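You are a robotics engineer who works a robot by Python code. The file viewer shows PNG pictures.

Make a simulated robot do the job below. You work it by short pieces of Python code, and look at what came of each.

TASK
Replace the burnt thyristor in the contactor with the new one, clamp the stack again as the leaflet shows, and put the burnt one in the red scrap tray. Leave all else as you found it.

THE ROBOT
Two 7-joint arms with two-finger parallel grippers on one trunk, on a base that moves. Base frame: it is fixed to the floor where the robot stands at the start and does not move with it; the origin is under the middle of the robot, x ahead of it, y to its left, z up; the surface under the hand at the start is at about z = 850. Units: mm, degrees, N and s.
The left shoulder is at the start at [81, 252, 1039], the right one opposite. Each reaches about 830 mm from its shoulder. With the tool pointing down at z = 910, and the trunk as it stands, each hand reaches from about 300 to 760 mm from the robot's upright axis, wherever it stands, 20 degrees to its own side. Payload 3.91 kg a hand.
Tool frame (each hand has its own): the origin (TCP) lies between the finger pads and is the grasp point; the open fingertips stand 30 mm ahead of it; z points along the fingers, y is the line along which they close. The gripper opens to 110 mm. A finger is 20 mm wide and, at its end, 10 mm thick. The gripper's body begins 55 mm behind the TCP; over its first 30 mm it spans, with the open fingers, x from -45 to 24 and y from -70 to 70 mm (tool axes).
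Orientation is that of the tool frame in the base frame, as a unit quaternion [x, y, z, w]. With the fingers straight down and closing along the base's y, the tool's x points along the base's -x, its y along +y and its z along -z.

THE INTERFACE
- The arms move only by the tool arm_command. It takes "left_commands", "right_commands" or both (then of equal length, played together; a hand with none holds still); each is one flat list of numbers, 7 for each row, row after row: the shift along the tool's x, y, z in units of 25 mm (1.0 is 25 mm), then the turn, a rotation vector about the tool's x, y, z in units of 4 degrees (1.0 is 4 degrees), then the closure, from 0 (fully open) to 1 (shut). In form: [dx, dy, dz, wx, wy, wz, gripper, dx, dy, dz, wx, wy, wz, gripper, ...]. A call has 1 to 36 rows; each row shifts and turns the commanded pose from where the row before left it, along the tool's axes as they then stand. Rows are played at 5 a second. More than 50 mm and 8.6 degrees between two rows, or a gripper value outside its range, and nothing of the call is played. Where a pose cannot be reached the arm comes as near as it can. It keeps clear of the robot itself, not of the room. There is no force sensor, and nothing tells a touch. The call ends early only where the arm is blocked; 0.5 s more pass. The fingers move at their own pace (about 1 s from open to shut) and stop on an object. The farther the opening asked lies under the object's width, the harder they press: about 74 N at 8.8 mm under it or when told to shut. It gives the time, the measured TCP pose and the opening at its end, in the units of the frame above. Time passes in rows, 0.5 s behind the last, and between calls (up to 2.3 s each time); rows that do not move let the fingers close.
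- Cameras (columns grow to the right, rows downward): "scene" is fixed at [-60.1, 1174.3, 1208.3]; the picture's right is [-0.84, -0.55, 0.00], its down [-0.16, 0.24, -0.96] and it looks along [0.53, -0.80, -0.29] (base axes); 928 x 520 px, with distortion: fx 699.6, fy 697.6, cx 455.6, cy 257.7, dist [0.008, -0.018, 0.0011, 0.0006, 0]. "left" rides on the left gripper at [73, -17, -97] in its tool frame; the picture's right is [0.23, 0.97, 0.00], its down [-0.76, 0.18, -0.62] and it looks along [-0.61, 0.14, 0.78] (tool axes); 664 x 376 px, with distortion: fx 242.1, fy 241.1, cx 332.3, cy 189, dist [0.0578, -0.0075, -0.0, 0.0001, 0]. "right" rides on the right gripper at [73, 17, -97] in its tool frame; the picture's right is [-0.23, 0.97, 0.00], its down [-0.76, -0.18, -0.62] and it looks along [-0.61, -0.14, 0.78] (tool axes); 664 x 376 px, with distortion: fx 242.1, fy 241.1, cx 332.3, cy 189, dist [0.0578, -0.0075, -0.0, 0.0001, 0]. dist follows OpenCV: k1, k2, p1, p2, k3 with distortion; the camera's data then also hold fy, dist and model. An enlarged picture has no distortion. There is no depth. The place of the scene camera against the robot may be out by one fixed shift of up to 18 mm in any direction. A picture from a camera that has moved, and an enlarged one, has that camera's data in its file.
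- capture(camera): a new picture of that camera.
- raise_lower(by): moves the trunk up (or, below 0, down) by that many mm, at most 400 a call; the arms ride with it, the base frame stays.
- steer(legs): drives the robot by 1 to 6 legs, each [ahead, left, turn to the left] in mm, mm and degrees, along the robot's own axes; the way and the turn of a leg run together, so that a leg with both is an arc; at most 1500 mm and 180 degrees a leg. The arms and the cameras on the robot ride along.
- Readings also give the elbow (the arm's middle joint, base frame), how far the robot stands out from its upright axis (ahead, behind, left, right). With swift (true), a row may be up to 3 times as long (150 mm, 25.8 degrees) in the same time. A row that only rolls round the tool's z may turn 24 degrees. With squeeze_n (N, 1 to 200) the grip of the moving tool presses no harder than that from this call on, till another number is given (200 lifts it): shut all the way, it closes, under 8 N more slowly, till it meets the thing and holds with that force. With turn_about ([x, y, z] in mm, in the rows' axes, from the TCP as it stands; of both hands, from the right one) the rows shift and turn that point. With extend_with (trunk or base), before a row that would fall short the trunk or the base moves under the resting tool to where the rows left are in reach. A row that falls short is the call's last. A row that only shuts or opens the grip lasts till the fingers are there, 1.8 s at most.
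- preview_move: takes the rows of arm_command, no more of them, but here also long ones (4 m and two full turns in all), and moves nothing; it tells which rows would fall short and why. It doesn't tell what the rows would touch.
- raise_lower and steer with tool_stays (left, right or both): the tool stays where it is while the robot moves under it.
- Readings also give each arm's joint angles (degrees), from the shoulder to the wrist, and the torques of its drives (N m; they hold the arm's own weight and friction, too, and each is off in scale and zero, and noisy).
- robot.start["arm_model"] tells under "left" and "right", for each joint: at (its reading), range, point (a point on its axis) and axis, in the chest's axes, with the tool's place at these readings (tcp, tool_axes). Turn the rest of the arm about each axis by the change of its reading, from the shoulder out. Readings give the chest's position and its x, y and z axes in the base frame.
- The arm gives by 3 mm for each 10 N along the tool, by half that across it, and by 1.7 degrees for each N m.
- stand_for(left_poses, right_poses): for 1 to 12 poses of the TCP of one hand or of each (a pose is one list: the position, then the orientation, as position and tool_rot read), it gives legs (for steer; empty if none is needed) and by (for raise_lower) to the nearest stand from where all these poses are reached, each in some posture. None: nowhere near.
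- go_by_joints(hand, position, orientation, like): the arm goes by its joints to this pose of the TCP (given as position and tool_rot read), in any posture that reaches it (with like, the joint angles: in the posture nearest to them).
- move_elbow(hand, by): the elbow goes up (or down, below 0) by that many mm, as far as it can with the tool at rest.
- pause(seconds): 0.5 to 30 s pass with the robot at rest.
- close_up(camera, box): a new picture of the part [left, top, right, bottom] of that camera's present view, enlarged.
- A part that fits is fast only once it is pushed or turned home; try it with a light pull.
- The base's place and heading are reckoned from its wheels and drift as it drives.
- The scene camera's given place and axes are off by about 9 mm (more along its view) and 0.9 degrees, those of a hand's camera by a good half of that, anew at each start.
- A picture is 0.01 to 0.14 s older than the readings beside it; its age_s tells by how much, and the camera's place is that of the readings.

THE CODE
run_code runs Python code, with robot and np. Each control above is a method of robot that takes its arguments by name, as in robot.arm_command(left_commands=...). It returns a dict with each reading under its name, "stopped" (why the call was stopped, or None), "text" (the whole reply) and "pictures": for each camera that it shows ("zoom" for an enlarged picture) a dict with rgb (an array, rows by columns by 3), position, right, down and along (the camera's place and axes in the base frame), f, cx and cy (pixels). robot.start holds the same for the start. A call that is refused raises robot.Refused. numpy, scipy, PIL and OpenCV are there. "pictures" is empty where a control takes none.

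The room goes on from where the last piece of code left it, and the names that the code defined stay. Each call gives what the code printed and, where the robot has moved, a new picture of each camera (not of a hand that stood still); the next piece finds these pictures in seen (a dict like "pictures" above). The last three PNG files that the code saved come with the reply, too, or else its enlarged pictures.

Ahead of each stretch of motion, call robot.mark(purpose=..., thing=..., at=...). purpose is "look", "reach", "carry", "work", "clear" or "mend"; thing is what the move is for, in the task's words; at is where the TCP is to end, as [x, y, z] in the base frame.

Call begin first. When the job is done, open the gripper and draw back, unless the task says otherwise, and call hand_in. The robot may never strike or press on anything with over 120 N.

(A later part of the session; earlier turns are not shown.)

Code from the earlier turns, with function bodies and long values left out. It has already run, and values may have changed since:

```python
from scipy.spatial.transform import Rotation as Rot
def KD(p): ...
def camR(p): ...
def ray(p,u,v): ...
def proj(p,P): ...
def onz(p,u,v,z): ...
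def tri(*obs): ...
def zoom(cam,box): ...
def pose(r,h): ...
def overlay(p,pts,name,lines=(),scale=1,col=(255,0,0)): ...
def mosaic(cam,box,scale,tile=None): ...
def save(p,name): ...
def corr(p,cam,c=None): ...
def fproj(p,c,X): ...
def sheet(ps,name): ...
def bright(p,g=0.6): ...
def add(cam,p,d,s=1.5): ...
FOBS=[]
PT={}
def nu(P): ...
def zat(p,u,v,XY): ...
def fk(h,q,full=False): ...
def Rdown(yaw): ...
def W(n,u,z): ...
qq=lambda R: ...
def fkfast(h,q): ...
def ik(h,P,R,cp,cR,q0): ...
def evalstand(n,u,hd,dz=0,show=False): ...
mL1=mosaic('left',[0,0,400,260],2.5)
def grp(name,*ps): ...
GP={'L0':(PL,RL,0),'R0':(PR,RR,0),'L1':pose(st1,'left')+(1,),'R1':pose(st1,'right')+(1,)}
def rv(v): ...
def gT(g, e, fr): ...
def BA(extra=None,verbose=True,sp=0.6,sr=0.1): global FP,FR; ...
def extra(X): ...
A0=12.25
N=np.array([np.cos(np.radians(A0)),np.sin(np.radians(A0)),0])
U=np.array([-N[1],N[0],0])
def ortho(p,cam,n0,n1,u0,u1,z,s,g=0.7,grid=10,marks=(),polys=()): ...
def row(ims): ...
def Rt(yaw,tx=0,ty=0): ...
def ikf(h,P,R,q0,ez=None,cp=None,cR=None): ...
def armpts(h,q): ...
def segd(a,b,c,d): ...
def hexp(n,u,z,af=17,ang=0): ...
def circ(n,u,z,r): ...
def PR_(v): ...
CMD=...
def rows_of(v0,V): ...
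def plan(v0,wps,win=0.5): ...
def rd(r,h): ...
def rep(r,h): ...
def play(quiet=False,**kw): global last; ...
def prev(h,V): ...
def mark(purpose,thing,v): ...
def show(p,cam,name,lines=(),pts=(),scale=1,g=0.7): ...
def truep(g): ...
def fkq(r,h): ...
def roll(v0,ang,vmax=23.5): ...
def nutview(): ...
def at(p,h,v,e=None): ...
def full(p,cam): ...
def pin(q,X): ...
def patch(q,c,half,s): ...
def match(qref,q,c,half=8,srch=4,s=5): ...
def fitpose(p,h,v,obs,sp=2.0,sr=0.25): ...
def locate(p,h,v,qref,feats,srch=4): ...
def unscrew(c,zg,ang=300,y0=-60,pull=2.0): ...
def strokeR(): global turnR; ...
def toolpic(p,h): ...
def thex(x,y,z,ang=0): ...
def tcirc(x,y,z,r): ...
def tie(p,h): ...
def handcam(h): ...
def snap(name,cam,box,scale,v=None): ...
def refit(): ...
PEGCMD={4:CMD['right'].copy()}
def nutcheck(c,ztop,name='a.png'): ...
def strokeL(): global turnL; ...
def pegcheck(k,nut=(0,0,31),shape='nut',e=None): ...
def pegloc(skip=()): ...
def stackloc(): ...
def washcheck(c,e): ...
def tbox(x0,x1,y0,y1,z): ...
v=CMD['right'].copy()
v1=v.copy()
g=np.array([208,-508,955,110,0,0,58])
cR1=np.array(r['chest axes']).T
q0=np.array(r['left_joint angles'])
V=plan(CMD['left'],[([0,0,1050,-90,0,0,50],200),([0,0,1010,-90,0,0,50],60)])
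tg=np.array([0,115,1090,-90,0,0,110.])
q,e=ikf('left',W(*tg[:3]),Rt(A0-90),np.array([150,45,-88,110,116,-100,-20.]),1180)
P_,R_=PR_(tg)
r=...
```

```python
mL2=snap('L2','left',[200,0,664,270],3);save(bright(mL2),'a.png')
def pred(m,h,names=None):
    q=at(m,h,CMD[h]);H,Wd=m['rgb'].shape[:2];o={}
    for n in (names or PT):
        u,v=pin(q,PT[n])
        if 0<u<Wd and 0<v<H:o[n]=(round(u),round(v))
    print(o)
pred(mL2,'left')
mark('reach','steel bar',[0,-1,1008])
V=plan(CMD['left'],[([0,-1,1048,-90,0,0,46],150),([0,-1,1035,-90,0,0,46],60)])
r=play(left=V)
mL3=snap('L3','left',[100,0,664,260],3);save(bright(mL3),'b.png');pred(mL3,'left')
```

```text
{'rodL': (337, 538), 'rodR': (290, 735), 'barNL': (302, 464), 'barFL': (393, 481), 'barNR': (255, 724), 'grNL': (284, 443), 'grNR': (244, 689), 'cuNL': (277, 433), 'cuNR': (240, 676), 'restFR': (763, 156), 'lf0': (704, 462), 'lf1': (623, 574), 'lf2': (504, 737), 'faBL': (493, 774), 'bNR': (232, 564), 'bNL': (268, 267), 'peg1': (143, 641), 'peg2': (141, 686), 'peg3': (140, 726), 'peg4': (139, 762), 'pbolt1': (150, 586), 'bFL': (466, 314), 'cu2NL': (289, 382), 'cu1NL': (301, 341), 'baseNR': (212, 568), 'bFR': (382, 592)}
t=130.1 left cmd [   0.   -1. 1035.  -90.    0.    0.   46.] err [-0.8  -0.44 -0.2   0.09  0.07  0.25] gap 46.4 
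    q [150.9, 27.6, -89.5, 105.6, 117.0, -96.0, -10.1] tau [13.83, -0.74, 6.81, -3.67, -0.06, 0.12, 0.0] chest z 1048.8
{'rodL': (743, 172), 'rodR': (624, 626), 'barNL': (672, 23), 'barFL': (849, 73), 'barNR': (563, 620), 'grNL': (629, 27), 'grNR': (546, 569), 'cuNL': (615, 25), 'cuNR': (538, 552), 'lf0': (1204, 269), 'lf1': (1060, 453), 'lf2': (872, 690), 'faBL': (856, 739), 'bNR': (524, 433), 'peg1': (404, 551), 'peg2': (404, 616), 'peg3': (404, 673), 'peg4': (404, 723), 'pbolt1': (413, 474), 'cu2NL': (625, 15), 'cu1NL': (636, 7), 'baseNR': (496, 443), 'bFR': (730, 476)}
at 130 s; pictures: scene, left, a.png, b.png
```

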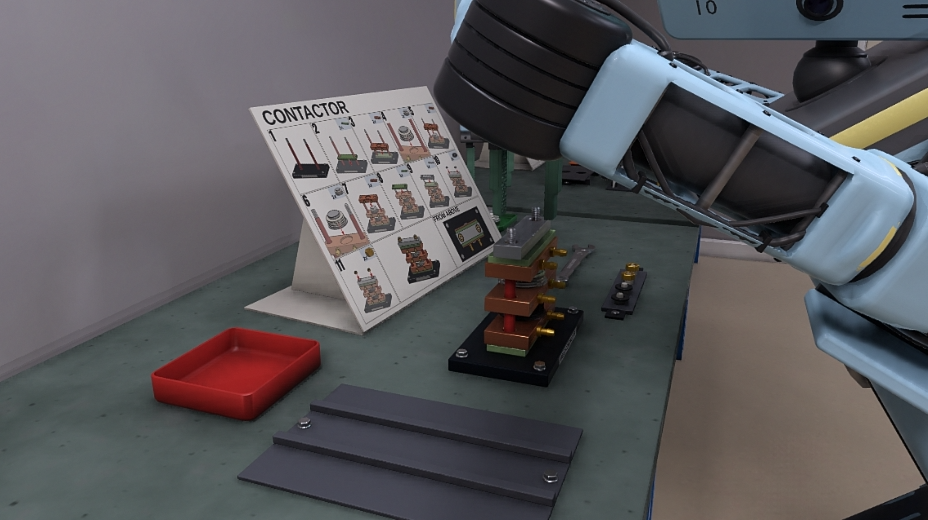

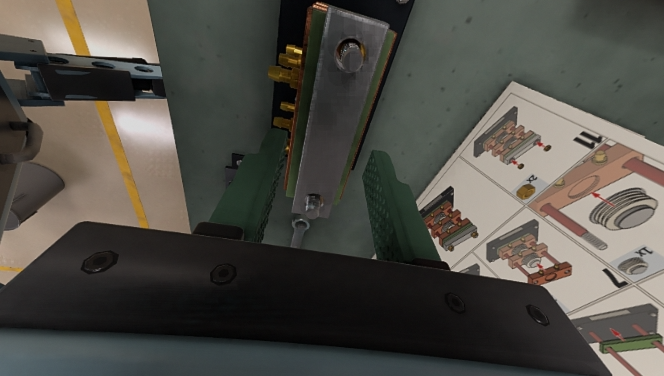

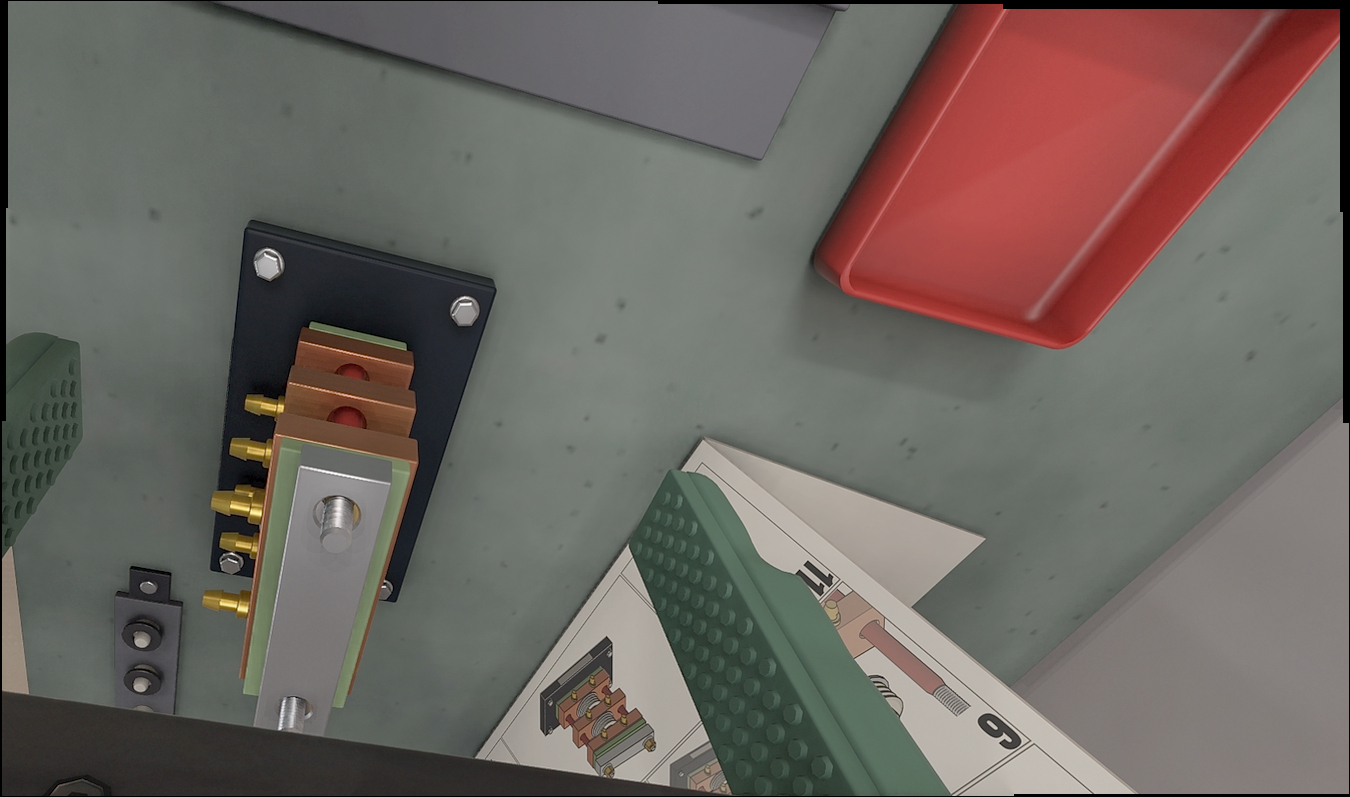

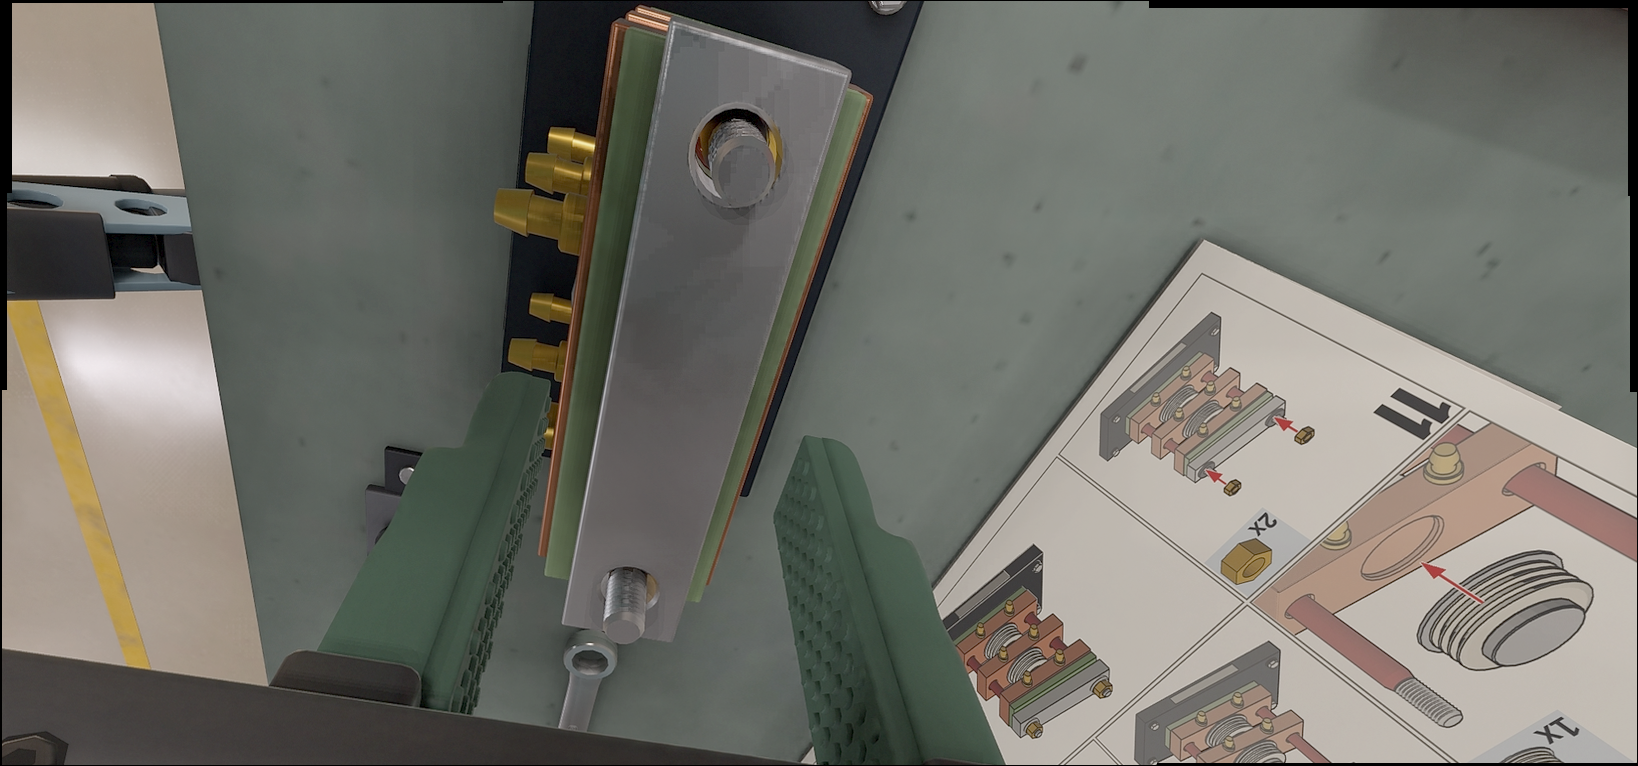

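```python
add('left',mL2,dict(rodL=(335,540),restFR=(762,159),lf0=(702,463),lf1=(621,575),bNR=(230,565),bNL=(266,266),peg1=(141,640),peg2=(140,685),pbolt1=(148,587),bFL=(465,313),cu1NL=(300,342),baseNR=(211,571)))
add('left',mL3,dict(rodL=(743,173),rodR=(624,628),lf0=(1202,273),lf1=(1058,455),grNR=(545,575),cuNR=(539,555)))
for sx,sy,u,v in [(1,-1,551,380),(1,1,805,435),(-1,1,773,513)]:FOBS.append(('left',mL3,*GP['L3'][:2],46.4,(sx,sy),u,v,1.5,'L3'))
refit()
zr=mosaic('scene',[225,370,600,520],3)
def rails(uA,uB,w,z0,z1,n0=-103.5,n1=145):
    L=[]
    for u in (uA,uB):
        L+=[[W(n0,u-w/2,z1),W(n1,u-w/2,z1),W(n1,u+w/2,z1),W(n0,u+w/2,z1),W(n0,u-w/2,z1)],[W(n0,u+w/2,z1),W(n0,u+w/2,z0),W(n1,u+w/2,z0),W(n1,u+w/2,z1)]]
    return L
print(nu(PT['rbolt']),nu(PT['nbolt']),nu(PT['restFR']),nu(PT['restFL']),nu(PT['restNR']))
uc=nu(PT['rbolt'])[1]
L=rails(uc-30,uc+30,10,854.3,862.3)
sheet([show(zr,'scene',None,L,scale=1.3),show(mL1,'left',None,L,scale=1.4)],'a.png')
```

```text
scene None faBL [-2.72 -0.31]
   right R1 rodR [0.82 3.37]
   right R6 pbolt1 [ 0.92 -3.59]
cost 80.04982986182091 n 495 finger [-0.17  0.93 -0.04] frame [-1.03  2.67 -0.25]
{'left': array([ 1.49, -1.11,  5.37,  0.18, -0.52,  0.06]), 'right': array([ -5.53,  -2.78, -11.33,  -0.12,  -0.45,   0.16]), 'scene': array([-14.17,  11.67,   8.84,   0.57,   0.03,  -0.42])}
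{'L0': array([-0.08,  0.26, -0.48,  0.  ,  0.03,  0.02]), 'R0': array([ 0.07, -0.24, -0.76, -0.01, -0.01, -0.03]), 'L1': array([-0.08,  0.02, -0.45, -0.01, -0.07, -0.02]), 'R1': array([ 0.3 , -1.03,  1.  , -0.  , -0.06,  0.15]), 'R2': array([ 0.27,  0.15,  0.72, -0.09,  0.08, -0.06]), 'R3': array([ 0.03, -0.82,  0.24, -0.29,  0.1 , -0.15]), 'R4': array([-0.14, -0.05,  0.53,  0.14, -0.1 ,  0.07]), 'R5': array([-0.5 ,  1.46, -0.14, -0.18,  0.07,  0.03]), 'R6': array([-0.48, -0.02, -0.01, -0.08, -0.02, -0.04]), 'L2': array([ 0.5 ,  0.13, -0.14, -0.06, -0.07,  0.12]), 'L3': array([ 0.04,  0.28, -0.28,  0.24,  0.01,  0.  ])}
rodL [   0.04   48.85 1002.97]
rodR [   0.14  -51.39 1002.86]
peg1 [ -88.97 -158.09  869.47]
peg2 [ -89.   -199.72  869.46]
peg3 [ -88.98 -241.78  869.41]
peg4 [ -89.12 -283.53  869.5 ]
barNR [-14.19 -67.06 988.49]
L0 [  24.2   -38.   1061.02]; R0 [  24.32 -464.13 1061.04]; L1 [-100.02  389.33 1061.75]; R1 [  -8.31  -27.99 1060.9 ]; R2 [   0.37  -50.09 1042.92]; R3 [  -0.41  -51.35 1023.54]; R4 [   0.28  -50.87 1024.73]; R5 [ -89.32 -281.34  907.76]; R6 [  -0.21  -50.69 1031.39]; L2 [  -0.12  115.59 1089.86]; L3 [  -0.3    -0.95 1034.62]; [134.86 248.53 859.19] [-94.77 248.43 859.21] [144.26 164.86 853.78] [144.18 333.63 853.76] [-103.98  164.81  853.78]
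at 130 s; pictures: a.png
```

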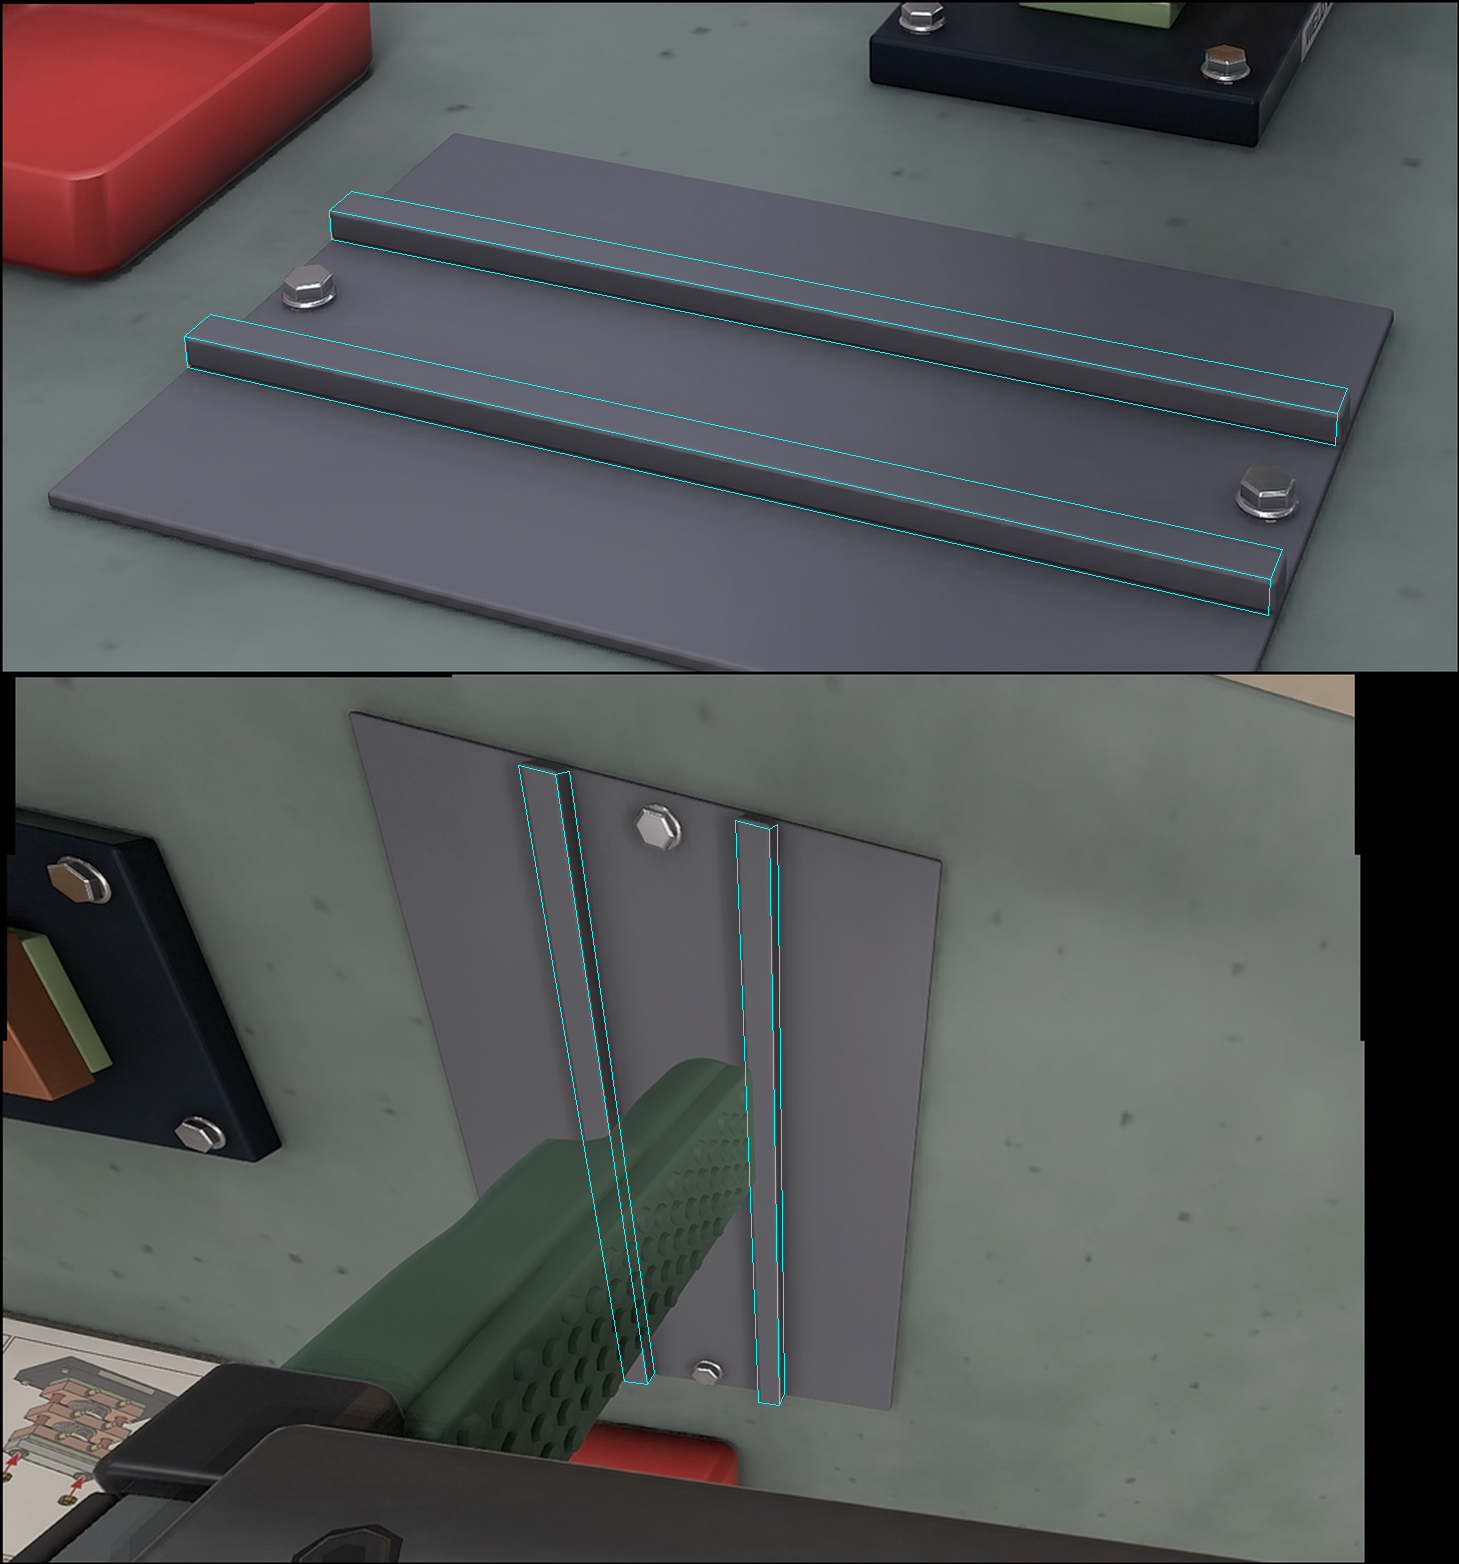

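```python
UR=248.5
for n in (128,-80):
    V=plan(CMD['left'],[([0,-1,1052,-90,0,0,46],100),([n*0.5,120,1046,-90,0,0,46],180),([n,UR,960,-90,0,0,46],180),([n,UR,893,-90,0,0,46],80)]);prev('left',V)
k=np.array([0.3,-1.3,1007.4,-90,0,0,46]);kc=k.copy();kc[6]=0
r=play(left=np.vstack([plan(CMD['left'],[(k,50)],0.4),k,kc]))
GRAB={'bar':kc.copy()}
m=mosaic('left',[240,0,440,250],3);save(bright(m),'a.png');save(bright(zoom('scene',[470,190,580,280])),'b.png')
```

```text
every row is in reach
every row is in reach
t=132.1 left cmd [   0.3   -1.3 1007.4  -90.     0.     0.     0. ] err [-0.42 -0.29 -0.6   0.11  0.23  0.25] gap 29.4 
    q [148.2, 28.1, -90.6, 108.2, 114.2, -93.8, -8.9] tau [13.56, 0.2, 7.13, -3.62, -0.05, 0.04, -0.04] chest z 1048.8
at 132 s; pictures: scene, left, a.png, b.png
```

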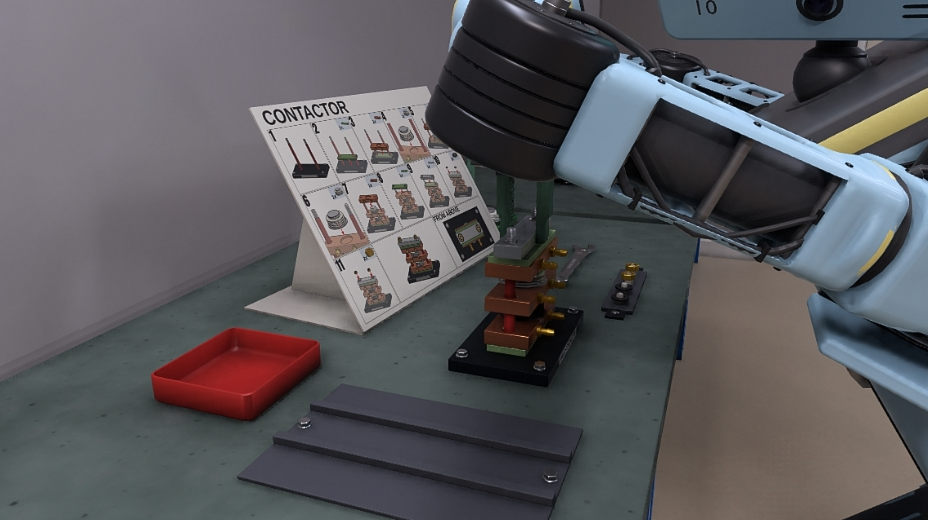

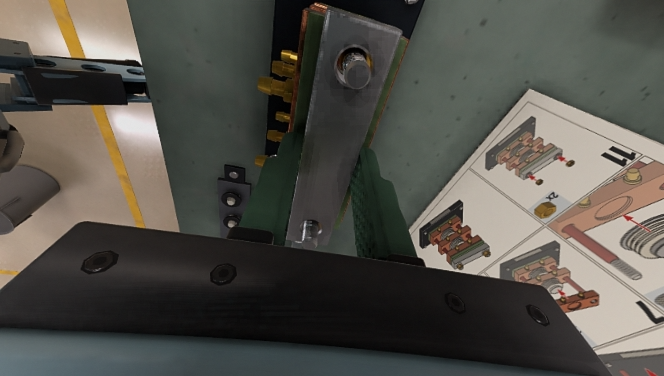

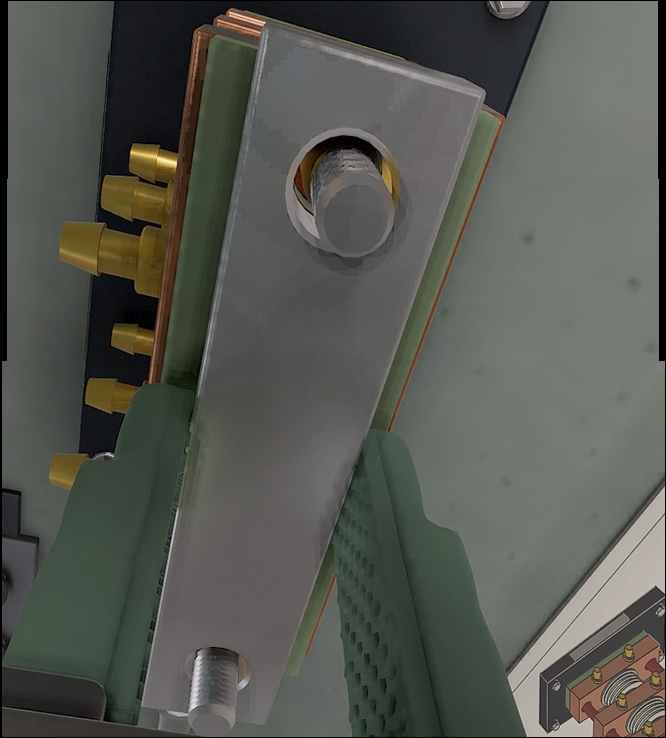

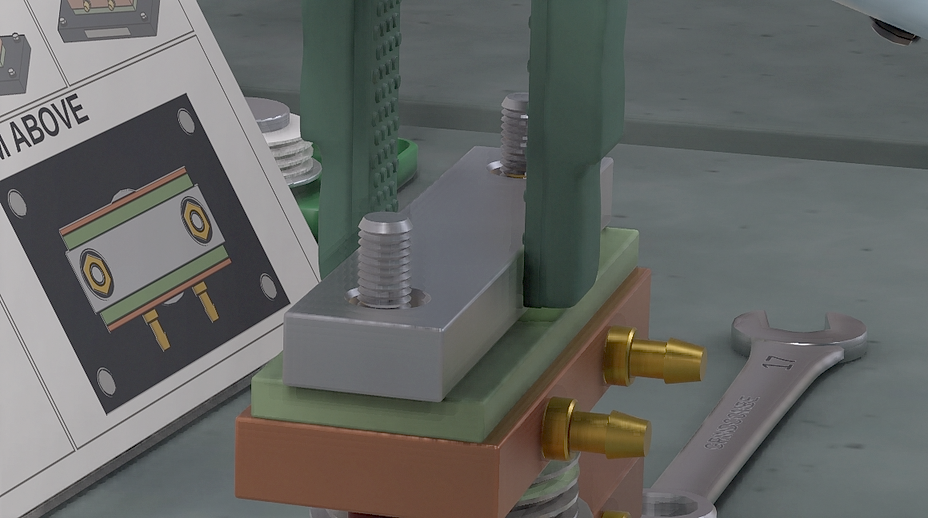

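```python
REF={'bar':at(m,'left',CMD['left'])}
SLOT={'bar':np.array([128,UR,896.0,-90,0,0,0])}
def carry_out(name,zc,vz=55):
    v=CMD['left'].copy();s=SLOT[name];P=lambda n,u,z:np.r_[n,u,z,v[3:]]
    mark('carry',NAMES[name],s)
    return plan(v,[(P(v[0],v[1],v[2]+4),20),(P(v[0],v[1],zc),vz),(P(s[0]*0.55,135,zc-4),170),(P(s[0],s[1],s[2]+45),170),(P(s[0],s[1],s[2]+6),80),(s,20)])
NAMES=dict(bar='steel bar',green='insulating plate',A='top heat sink',B='middle heat sink',good='good thyristor',burnt='burnt thyristor')
V=carry_out('bar',1058);print(len(V));print(V[:,:3])
r=play(left=V)
save(bright(zoom('scene',[225,370,420,480])),'b.png')
```

```text
22
[[   0.3    -1.3  1008.2 ]
 [   0.3    -1.3  1011.72]
 [   0.3    -1.3  1019.03]
 [   0.3    -1.3  1029.03]
 [   0.3    -1.3  1039.62]
 [   1.38    0.81 1049.39]
 [   7.57   12.84 1055.25]
 [  19.27   35.58 1056.9 ]
 [  34.22   64.65 1056.06]
 [  49.19   93.76 1055.21]
 [  63.53  121.68 1050.93]
 [  76.43  146.93 1038.99]
 [  87.95  169.58 1019.57]
 [  99.03  191.42  997.83]
 [ 110.11  213.25  976.09]
 [ 120.06  232.85  955.  ]
 [ 126.07  244.69  936.16]
 [ 128.    248.5   919.74]
 [ 128.    248.5   907.37]
 [ 128.    248.5   899.56]
 [ 128.    248.5   896.8 ]
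 [ 128.    248.5   896.  ]]
t=136.9 left cmd [128.  248.5 896.  -90.    0.    0.    0. ] err [-0.03  1.46  1.3   0.11  0.23  0.25] gap 29.4 
    q [134.9, 52.7, -98.2, 90.7, 96.8, -90.9, -52.1] tau [16.66, -2.02, 9.08, -1.55, -0.1, 0.15, -0.01] chest z 1049.0
at 137 s; pictures: scene, left, b.png
```

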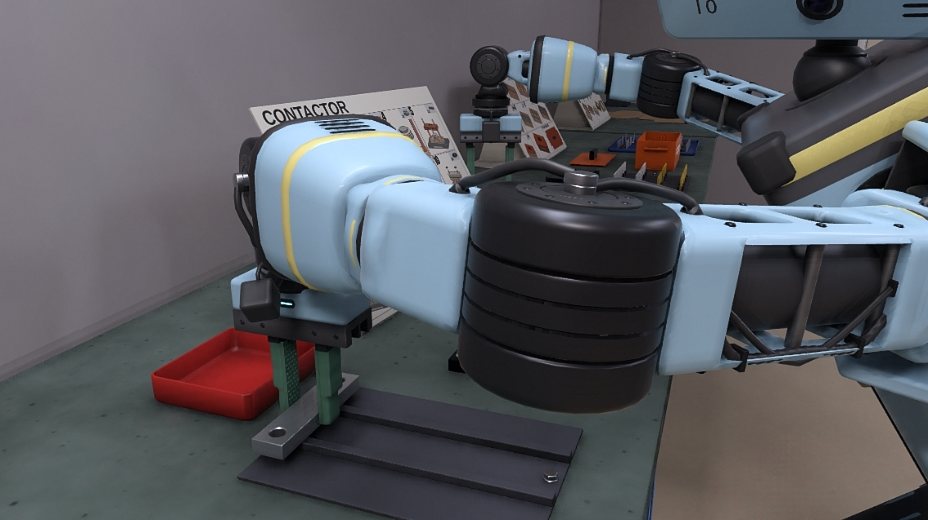

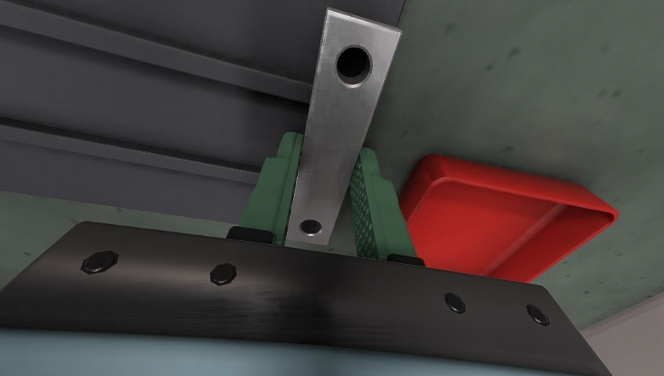

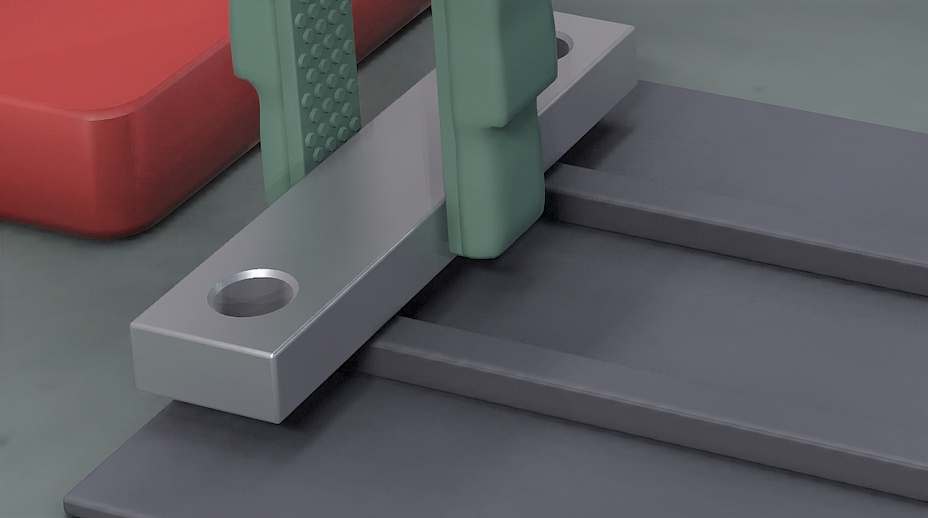

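```python
def back_to_stack(name,k,gap_rel,zc=1050):
    v=CMD['left'].copy();v[6]=gap_rel;P=lambda n,u,z,g:np.r_[n,u,z,v[3:6],g]
    play(left=[v],quiet=True)
    mark('reach',NAMES[name],k)
    return plan(v,[(P(v[0],v[1],v[2]+35,gap_rel),90),(P(v[0]*0.55,140,zc,k[6]),200),(P(k[0],k[1],zc,k[6]),180),(P(k[0],k[1],k[2]+10,k[6]),90),(k,30)])
mark('clear','steel bar',CMD['left'][:3]+np.array([0,0,35]))
k=np.array([0.3,-1.3,998.8,-90,0,0,58])
V=back_to_stack('green',k,44);print(len(V))
r=play(left=V)
def fingers(h,gap,e=None):
    P_,R_=PR_(CMD[h]);
    if e is not None:P_=P_+e[0]*N+e[1]*U+np.array([0,0,e[2]])
    return [P_+np.array([[10,s*gap/2,10],[10,s*gap/2,30],[-10,s*gap/2,30],[-10,s*gap/2,10]])@R_.T for s in(-1,1)]
def rect(w,l,z,n=0.1,u=-1.3):return [W(n+a*w/2,u+b*l/2,z) for a,b in[(1,1),(1,-1),(-1,-1),(-1,1),(1,1)]]
zs=zoom('scene',[470,200,580,290]);show(zs,'scene','b.png',fingers('left',59.6)+[rect(50,124,967.2),rect(44,124,973.3)],scale=1.5)
m=mosaic('left',[240,0,440,250],3);show(at(m,'left',CMD['left']),'left','a.png',[rect(50,124,967.2),rect(44,124,973.3),circ(0.04,48.85,1003.3,3.8),circ(0.14,-51.4,1003.3,3.8)])
```

```text
18
t=141.4 left cmd [  0.3  -1.3 998.8 -90.    0.    0.   58. ] err [-0.77 -0.52  0.1   0.11  0.23  0.09] gap 58.4 
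    q [147.9, 28.1, -91.4, 108.7, 113.6, -92.7, -9.1] tau [13.97, -0.19, 6.97, -3.07, -0.04, 0.11, 0.0] chest z 1049.6
at 141 s; pictures: scene, left, b.png, a.png
```

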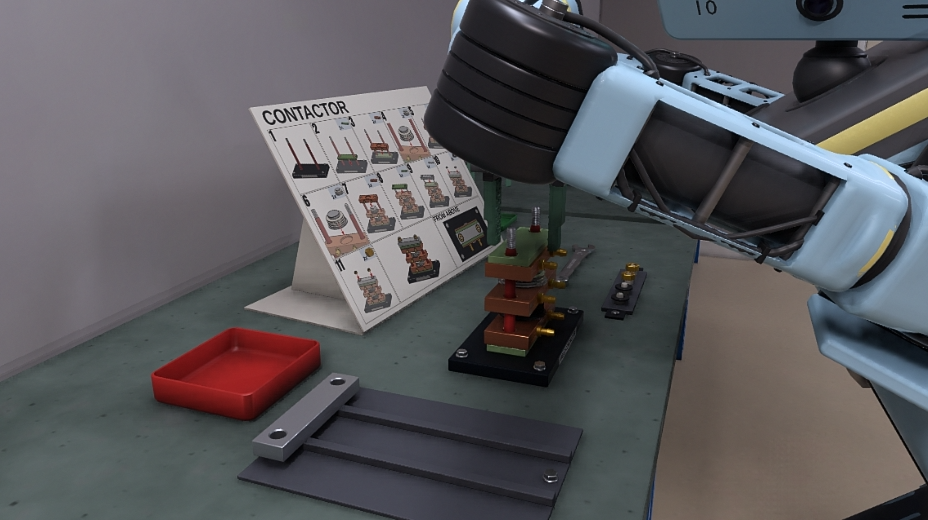

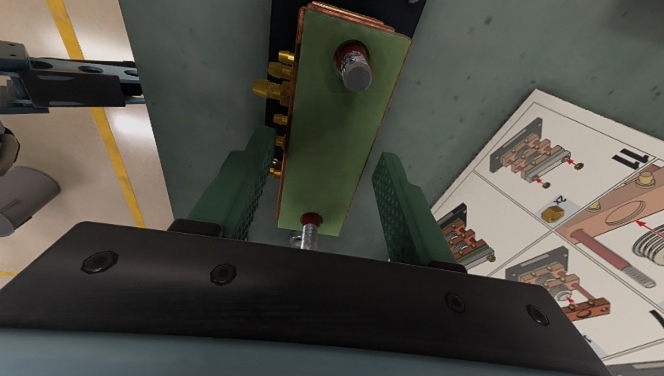

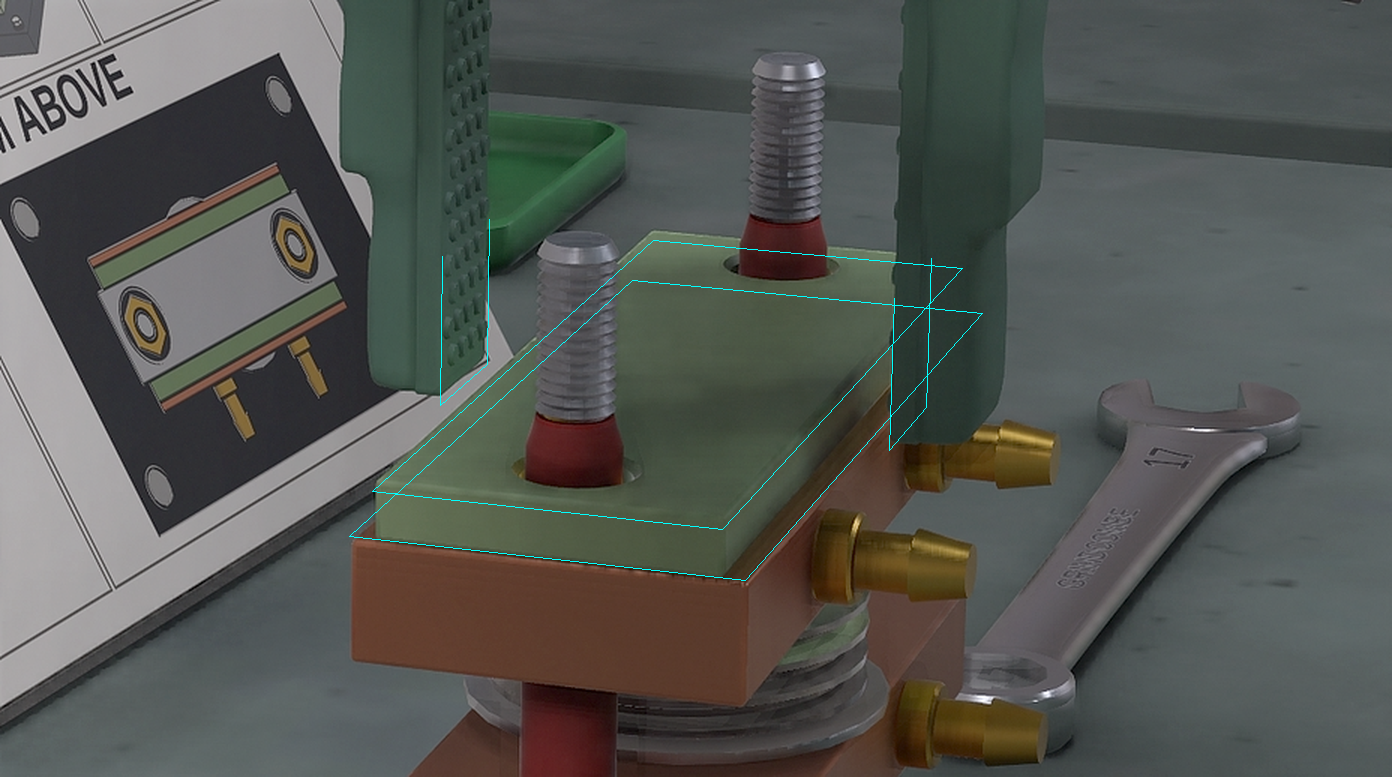

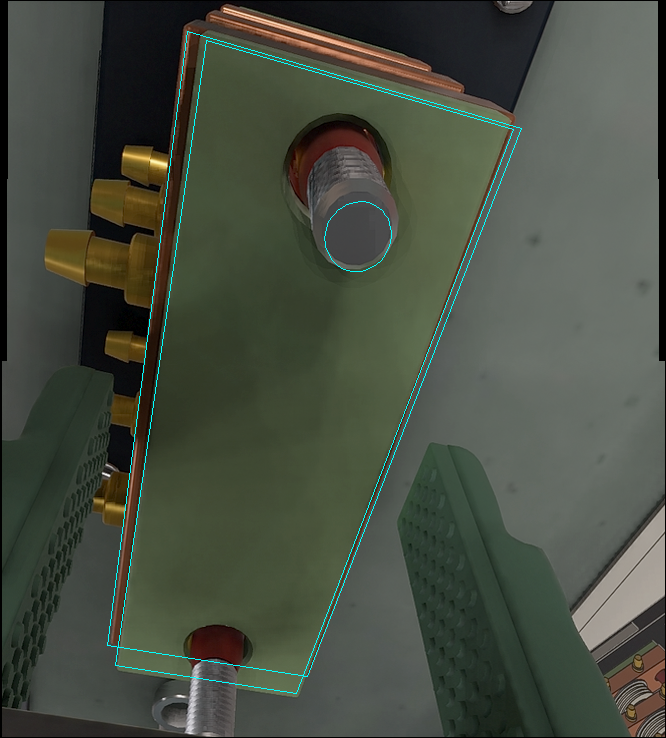

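```python
k=CMD['left'].copy();k[2]=998.0;k[6]=52;kc=k.copy();kc[6]=0
r=play(left=[k,kc]);GRAB['green']=kc.copy()
REF['green']=at(mosaic('left',[240,0,440,250],3),'left',CMD['left'])
if not 41<r['left_finger_gap']<45.5: raise RuntimeError('grip')
SLOT['green']=np.array([69,UR,892.6,-90,0,0,0])
r=play(left=carry_out('green',1055))
save(bright(zoom('scene',[260,380,440,490])),'b.png')
```

```text
t=142.7 left cmd [  0.3  -1.3 998.  -90.    0.    0.    0. ] err [ 0.31 -0.24  1.4   0.11  0.23  0.09] gap 42.9 
    q [147.8, 28.3, -91.4, 109.0, 113.4, -92.6, -9.1] tau [13.85, -0.23, 7.03, -3.57, -0.02, 0.08, -0.02] chest z 1049.6
t=147.3 left cmd [ 69.  248.5 892.6 -90.    0.    0.    0. ] err [-1.64 -1.03  2.3   0.11  0.23  0.09] gap 42.9 
    q [134.6, 61.0, -96.6, 105.6, 96.0, -91.7, -45.6] tau [11.72, -1.58, 6.67, -0.57, 0.1, 0.15, 0.04] chest z 1051.0
at 147 s; pictures: scene, left, b.png
```

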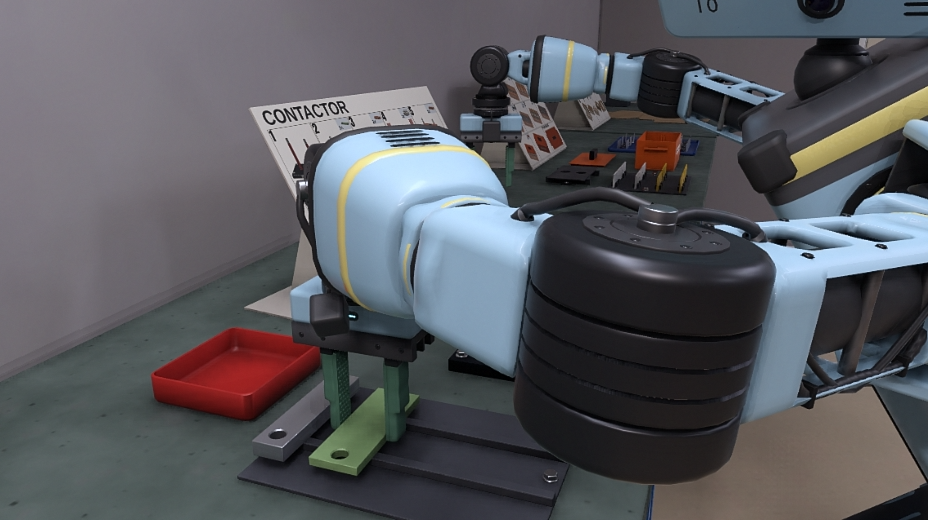

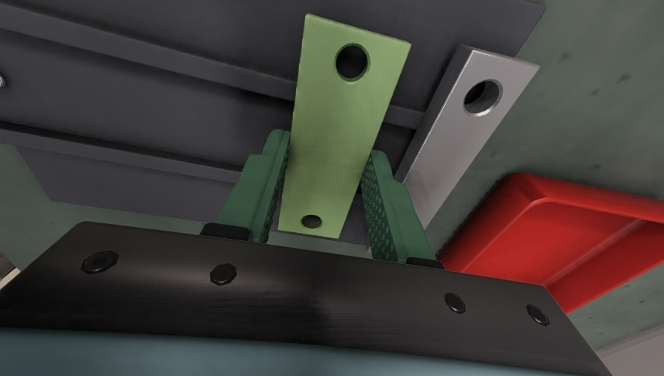

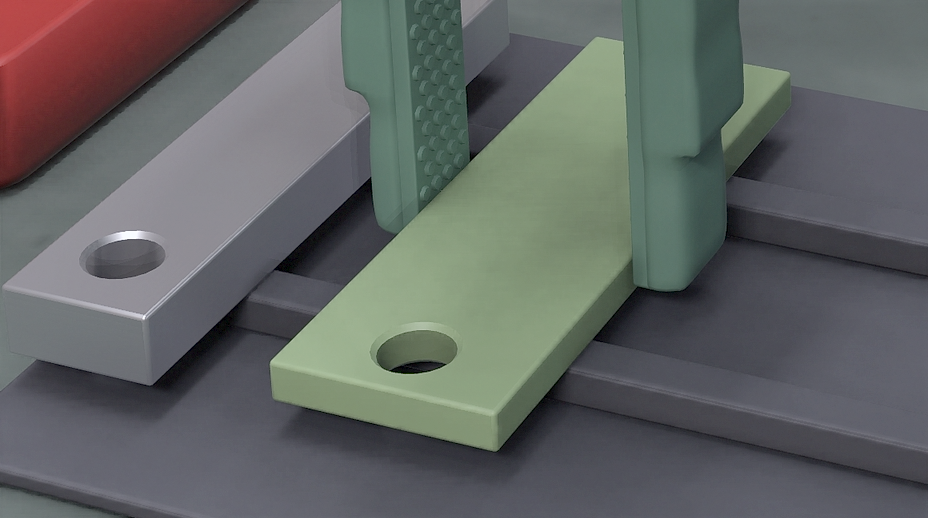

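```python
mark('clear','insulating plate',CMD['left'][:3]+np.array([0,0,35]))
k=np.array([0.3,-1.3,982.8,-90,0,0,64])
V=back_to_stack('A',k,55);kc=k.copy();kc[6]=0
r=play(left=np.vstack([V,kc]));GRAB['A']=kc.copy()
m=mosaic('left',[240,0,440,250],3);REF['A']=at(m,'left',CMD['left']);save(bright(m),'a.png')
zs=zoom('scene',[470,215,580,305]);save(bright(zs),'b.png')
```

```text
t=152.7 left cmd [  0.3  -1.3 982.8 -90.    0.    0.    0. ] err [-1.52  1.69  0.7   0.14 -0.18 -0.07] gap 49.5 
    q [145.7, 28.7, -91.8, 110.6, 111.2, -91.6, -8.1] tau [14.33, -0.22, 6.81, -3.35, -0.05, 0.12, 0.05] chest z 1050.9
at 153 s; pictures: scene, left, a.png, b.png
```

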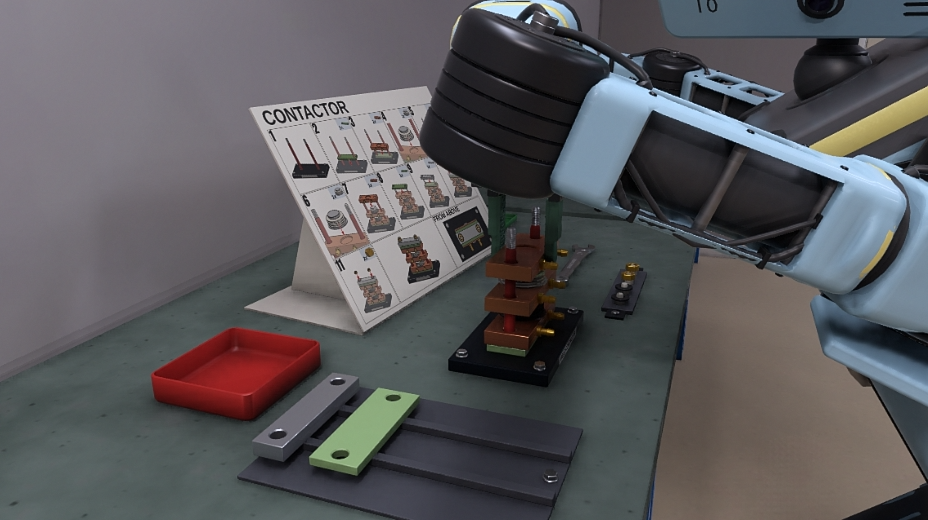

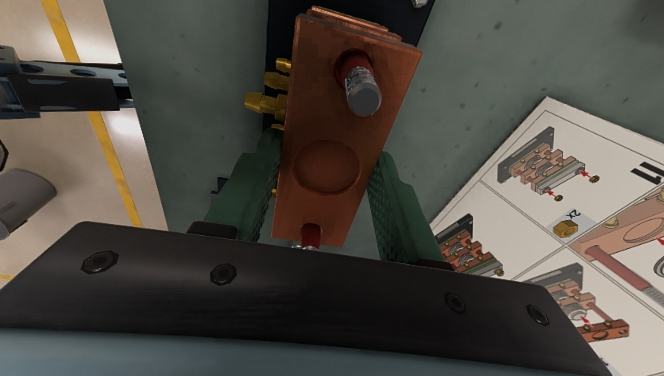

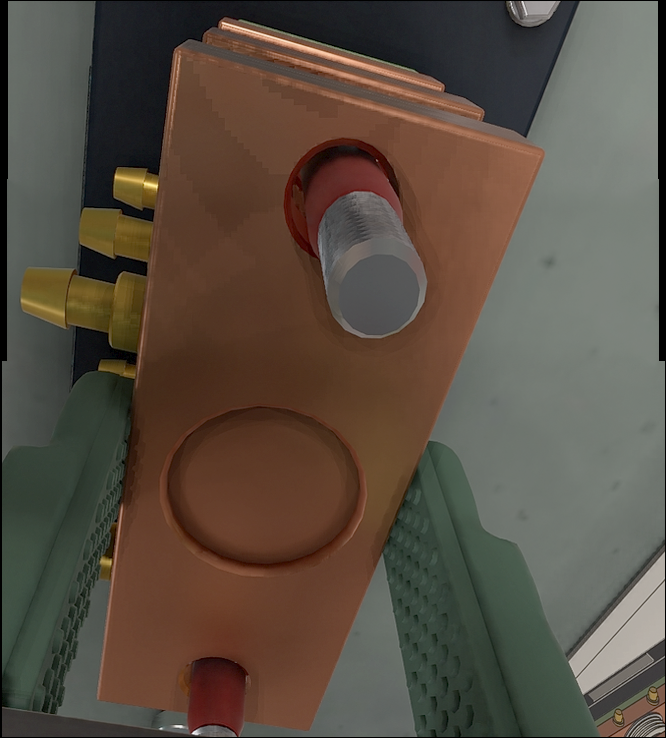

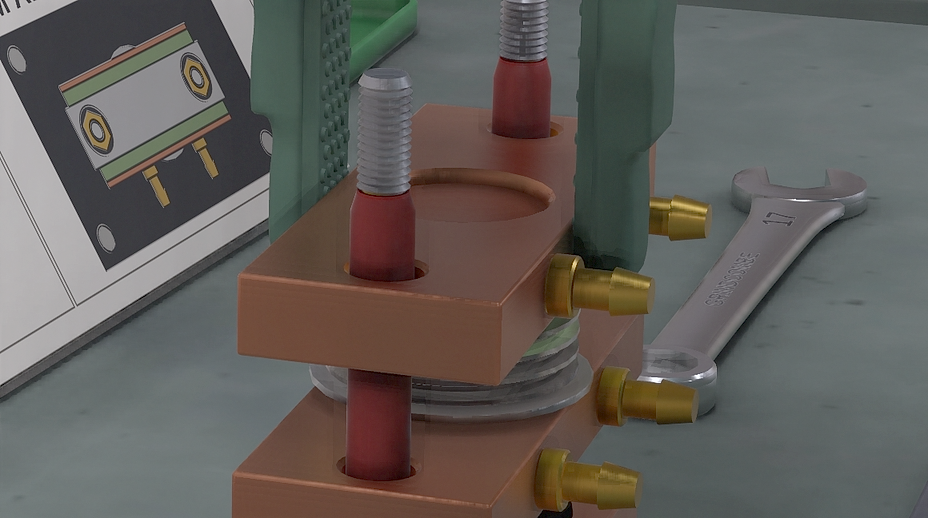

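```python
SLOT['A']=np.array([1,UR,894.3,-90,0,0,0]);mark('carry','top heat sink',SLOT['A'])
v=CMD['left'].copy();v[2]+=18
r=play(left=plan(CMD['left'],[(v,25)],0.4))
zs=zoom('scene',[470,215,580,305]);save(bright(zs),'b.png')
```

```text
t=154.4 left cmd [   0.3   -1.3 1000.8  -90.     0.     0.     0. ] err [ 0.59  0.11  1.    0.14 -0.18 -0.07] gap 49.5 
    q [147.0, 28.3, -90.3, 109.0, 112.9, -93.6, -8.7] tau [16.42, 1.07, 9.1, -4.07, 0.07, 0.05, -0.05] chest z 1050.4
at 154 s; pictures: scene, left, b.png
```

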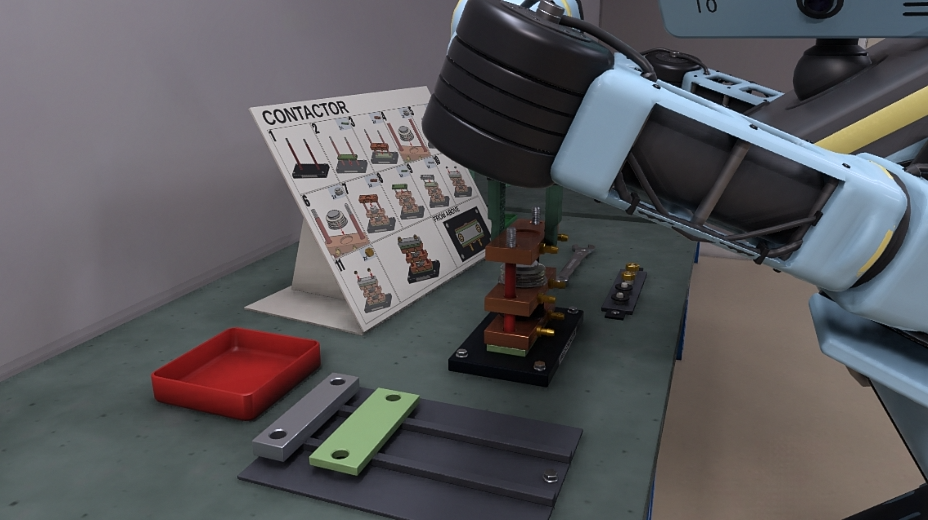

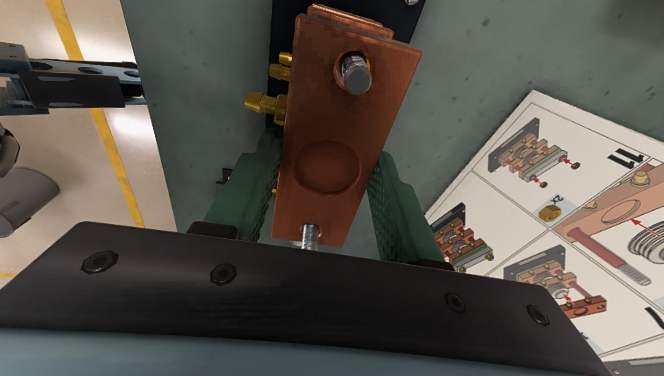

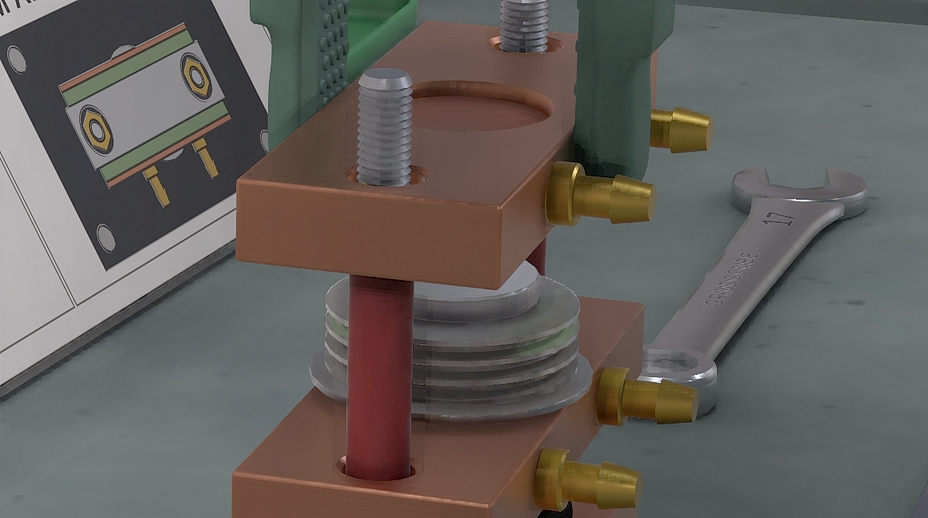

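```python
def carry_on(name,zc,vz=55):
    v=CMD['left'].copy();s=SLOT[name];P=lambda n,u,z:np.r_[n,u,z,v[3:]]
    return plan(v,[(P(v[0],v[1],zc),vz),(P(s[0]*0.55,150,zc-4),160),(P(s[0],s[1],s[2]+55),160),(P(s[0],s[1],s[2]+6),80),(s,20)])
V=carry_on('A',1060);print(V[:12,:3])
r=play(left=V)
save(bright(zoom('scene',[300,390,540,520])),'b.png')
```

```text
[[   0.3    -1.3  1003.1 ]
 [   0.3    -1.3  1009.49]
 [   0.3    -1.3  1019.62]
 [   0.3    -1.3  1030.47]
 [   0.3    -1.3  1041.33]
 [   0.3     0.91 1051.37]
 [   0.33   14.08 1057.35]
 [   0.37   39.12 1058.93]
 [   0.42   70.69 1058.1 ]
 [   0.47  102.26 1057.26]
 [   0.53  132.56 1053.63]
 [   0.6   159.1  1041.71]]
t=159.0 left cmd [  1.  248.5 894.3 -90.    0.    0.    0. ] err [ 0.71  1.04  0.4   0.14 -0.18 -0.07] gap 49.5 
    q [135.2, 70.1, -95.1, 121.0, 96.3, -93.0, -39.0] tau [12.71, -1.8, 8.91, -1.35, -0.05, 0.15, 0.02] chest z 1050.6
at 159 s; pictures: scene, left, b.png
```

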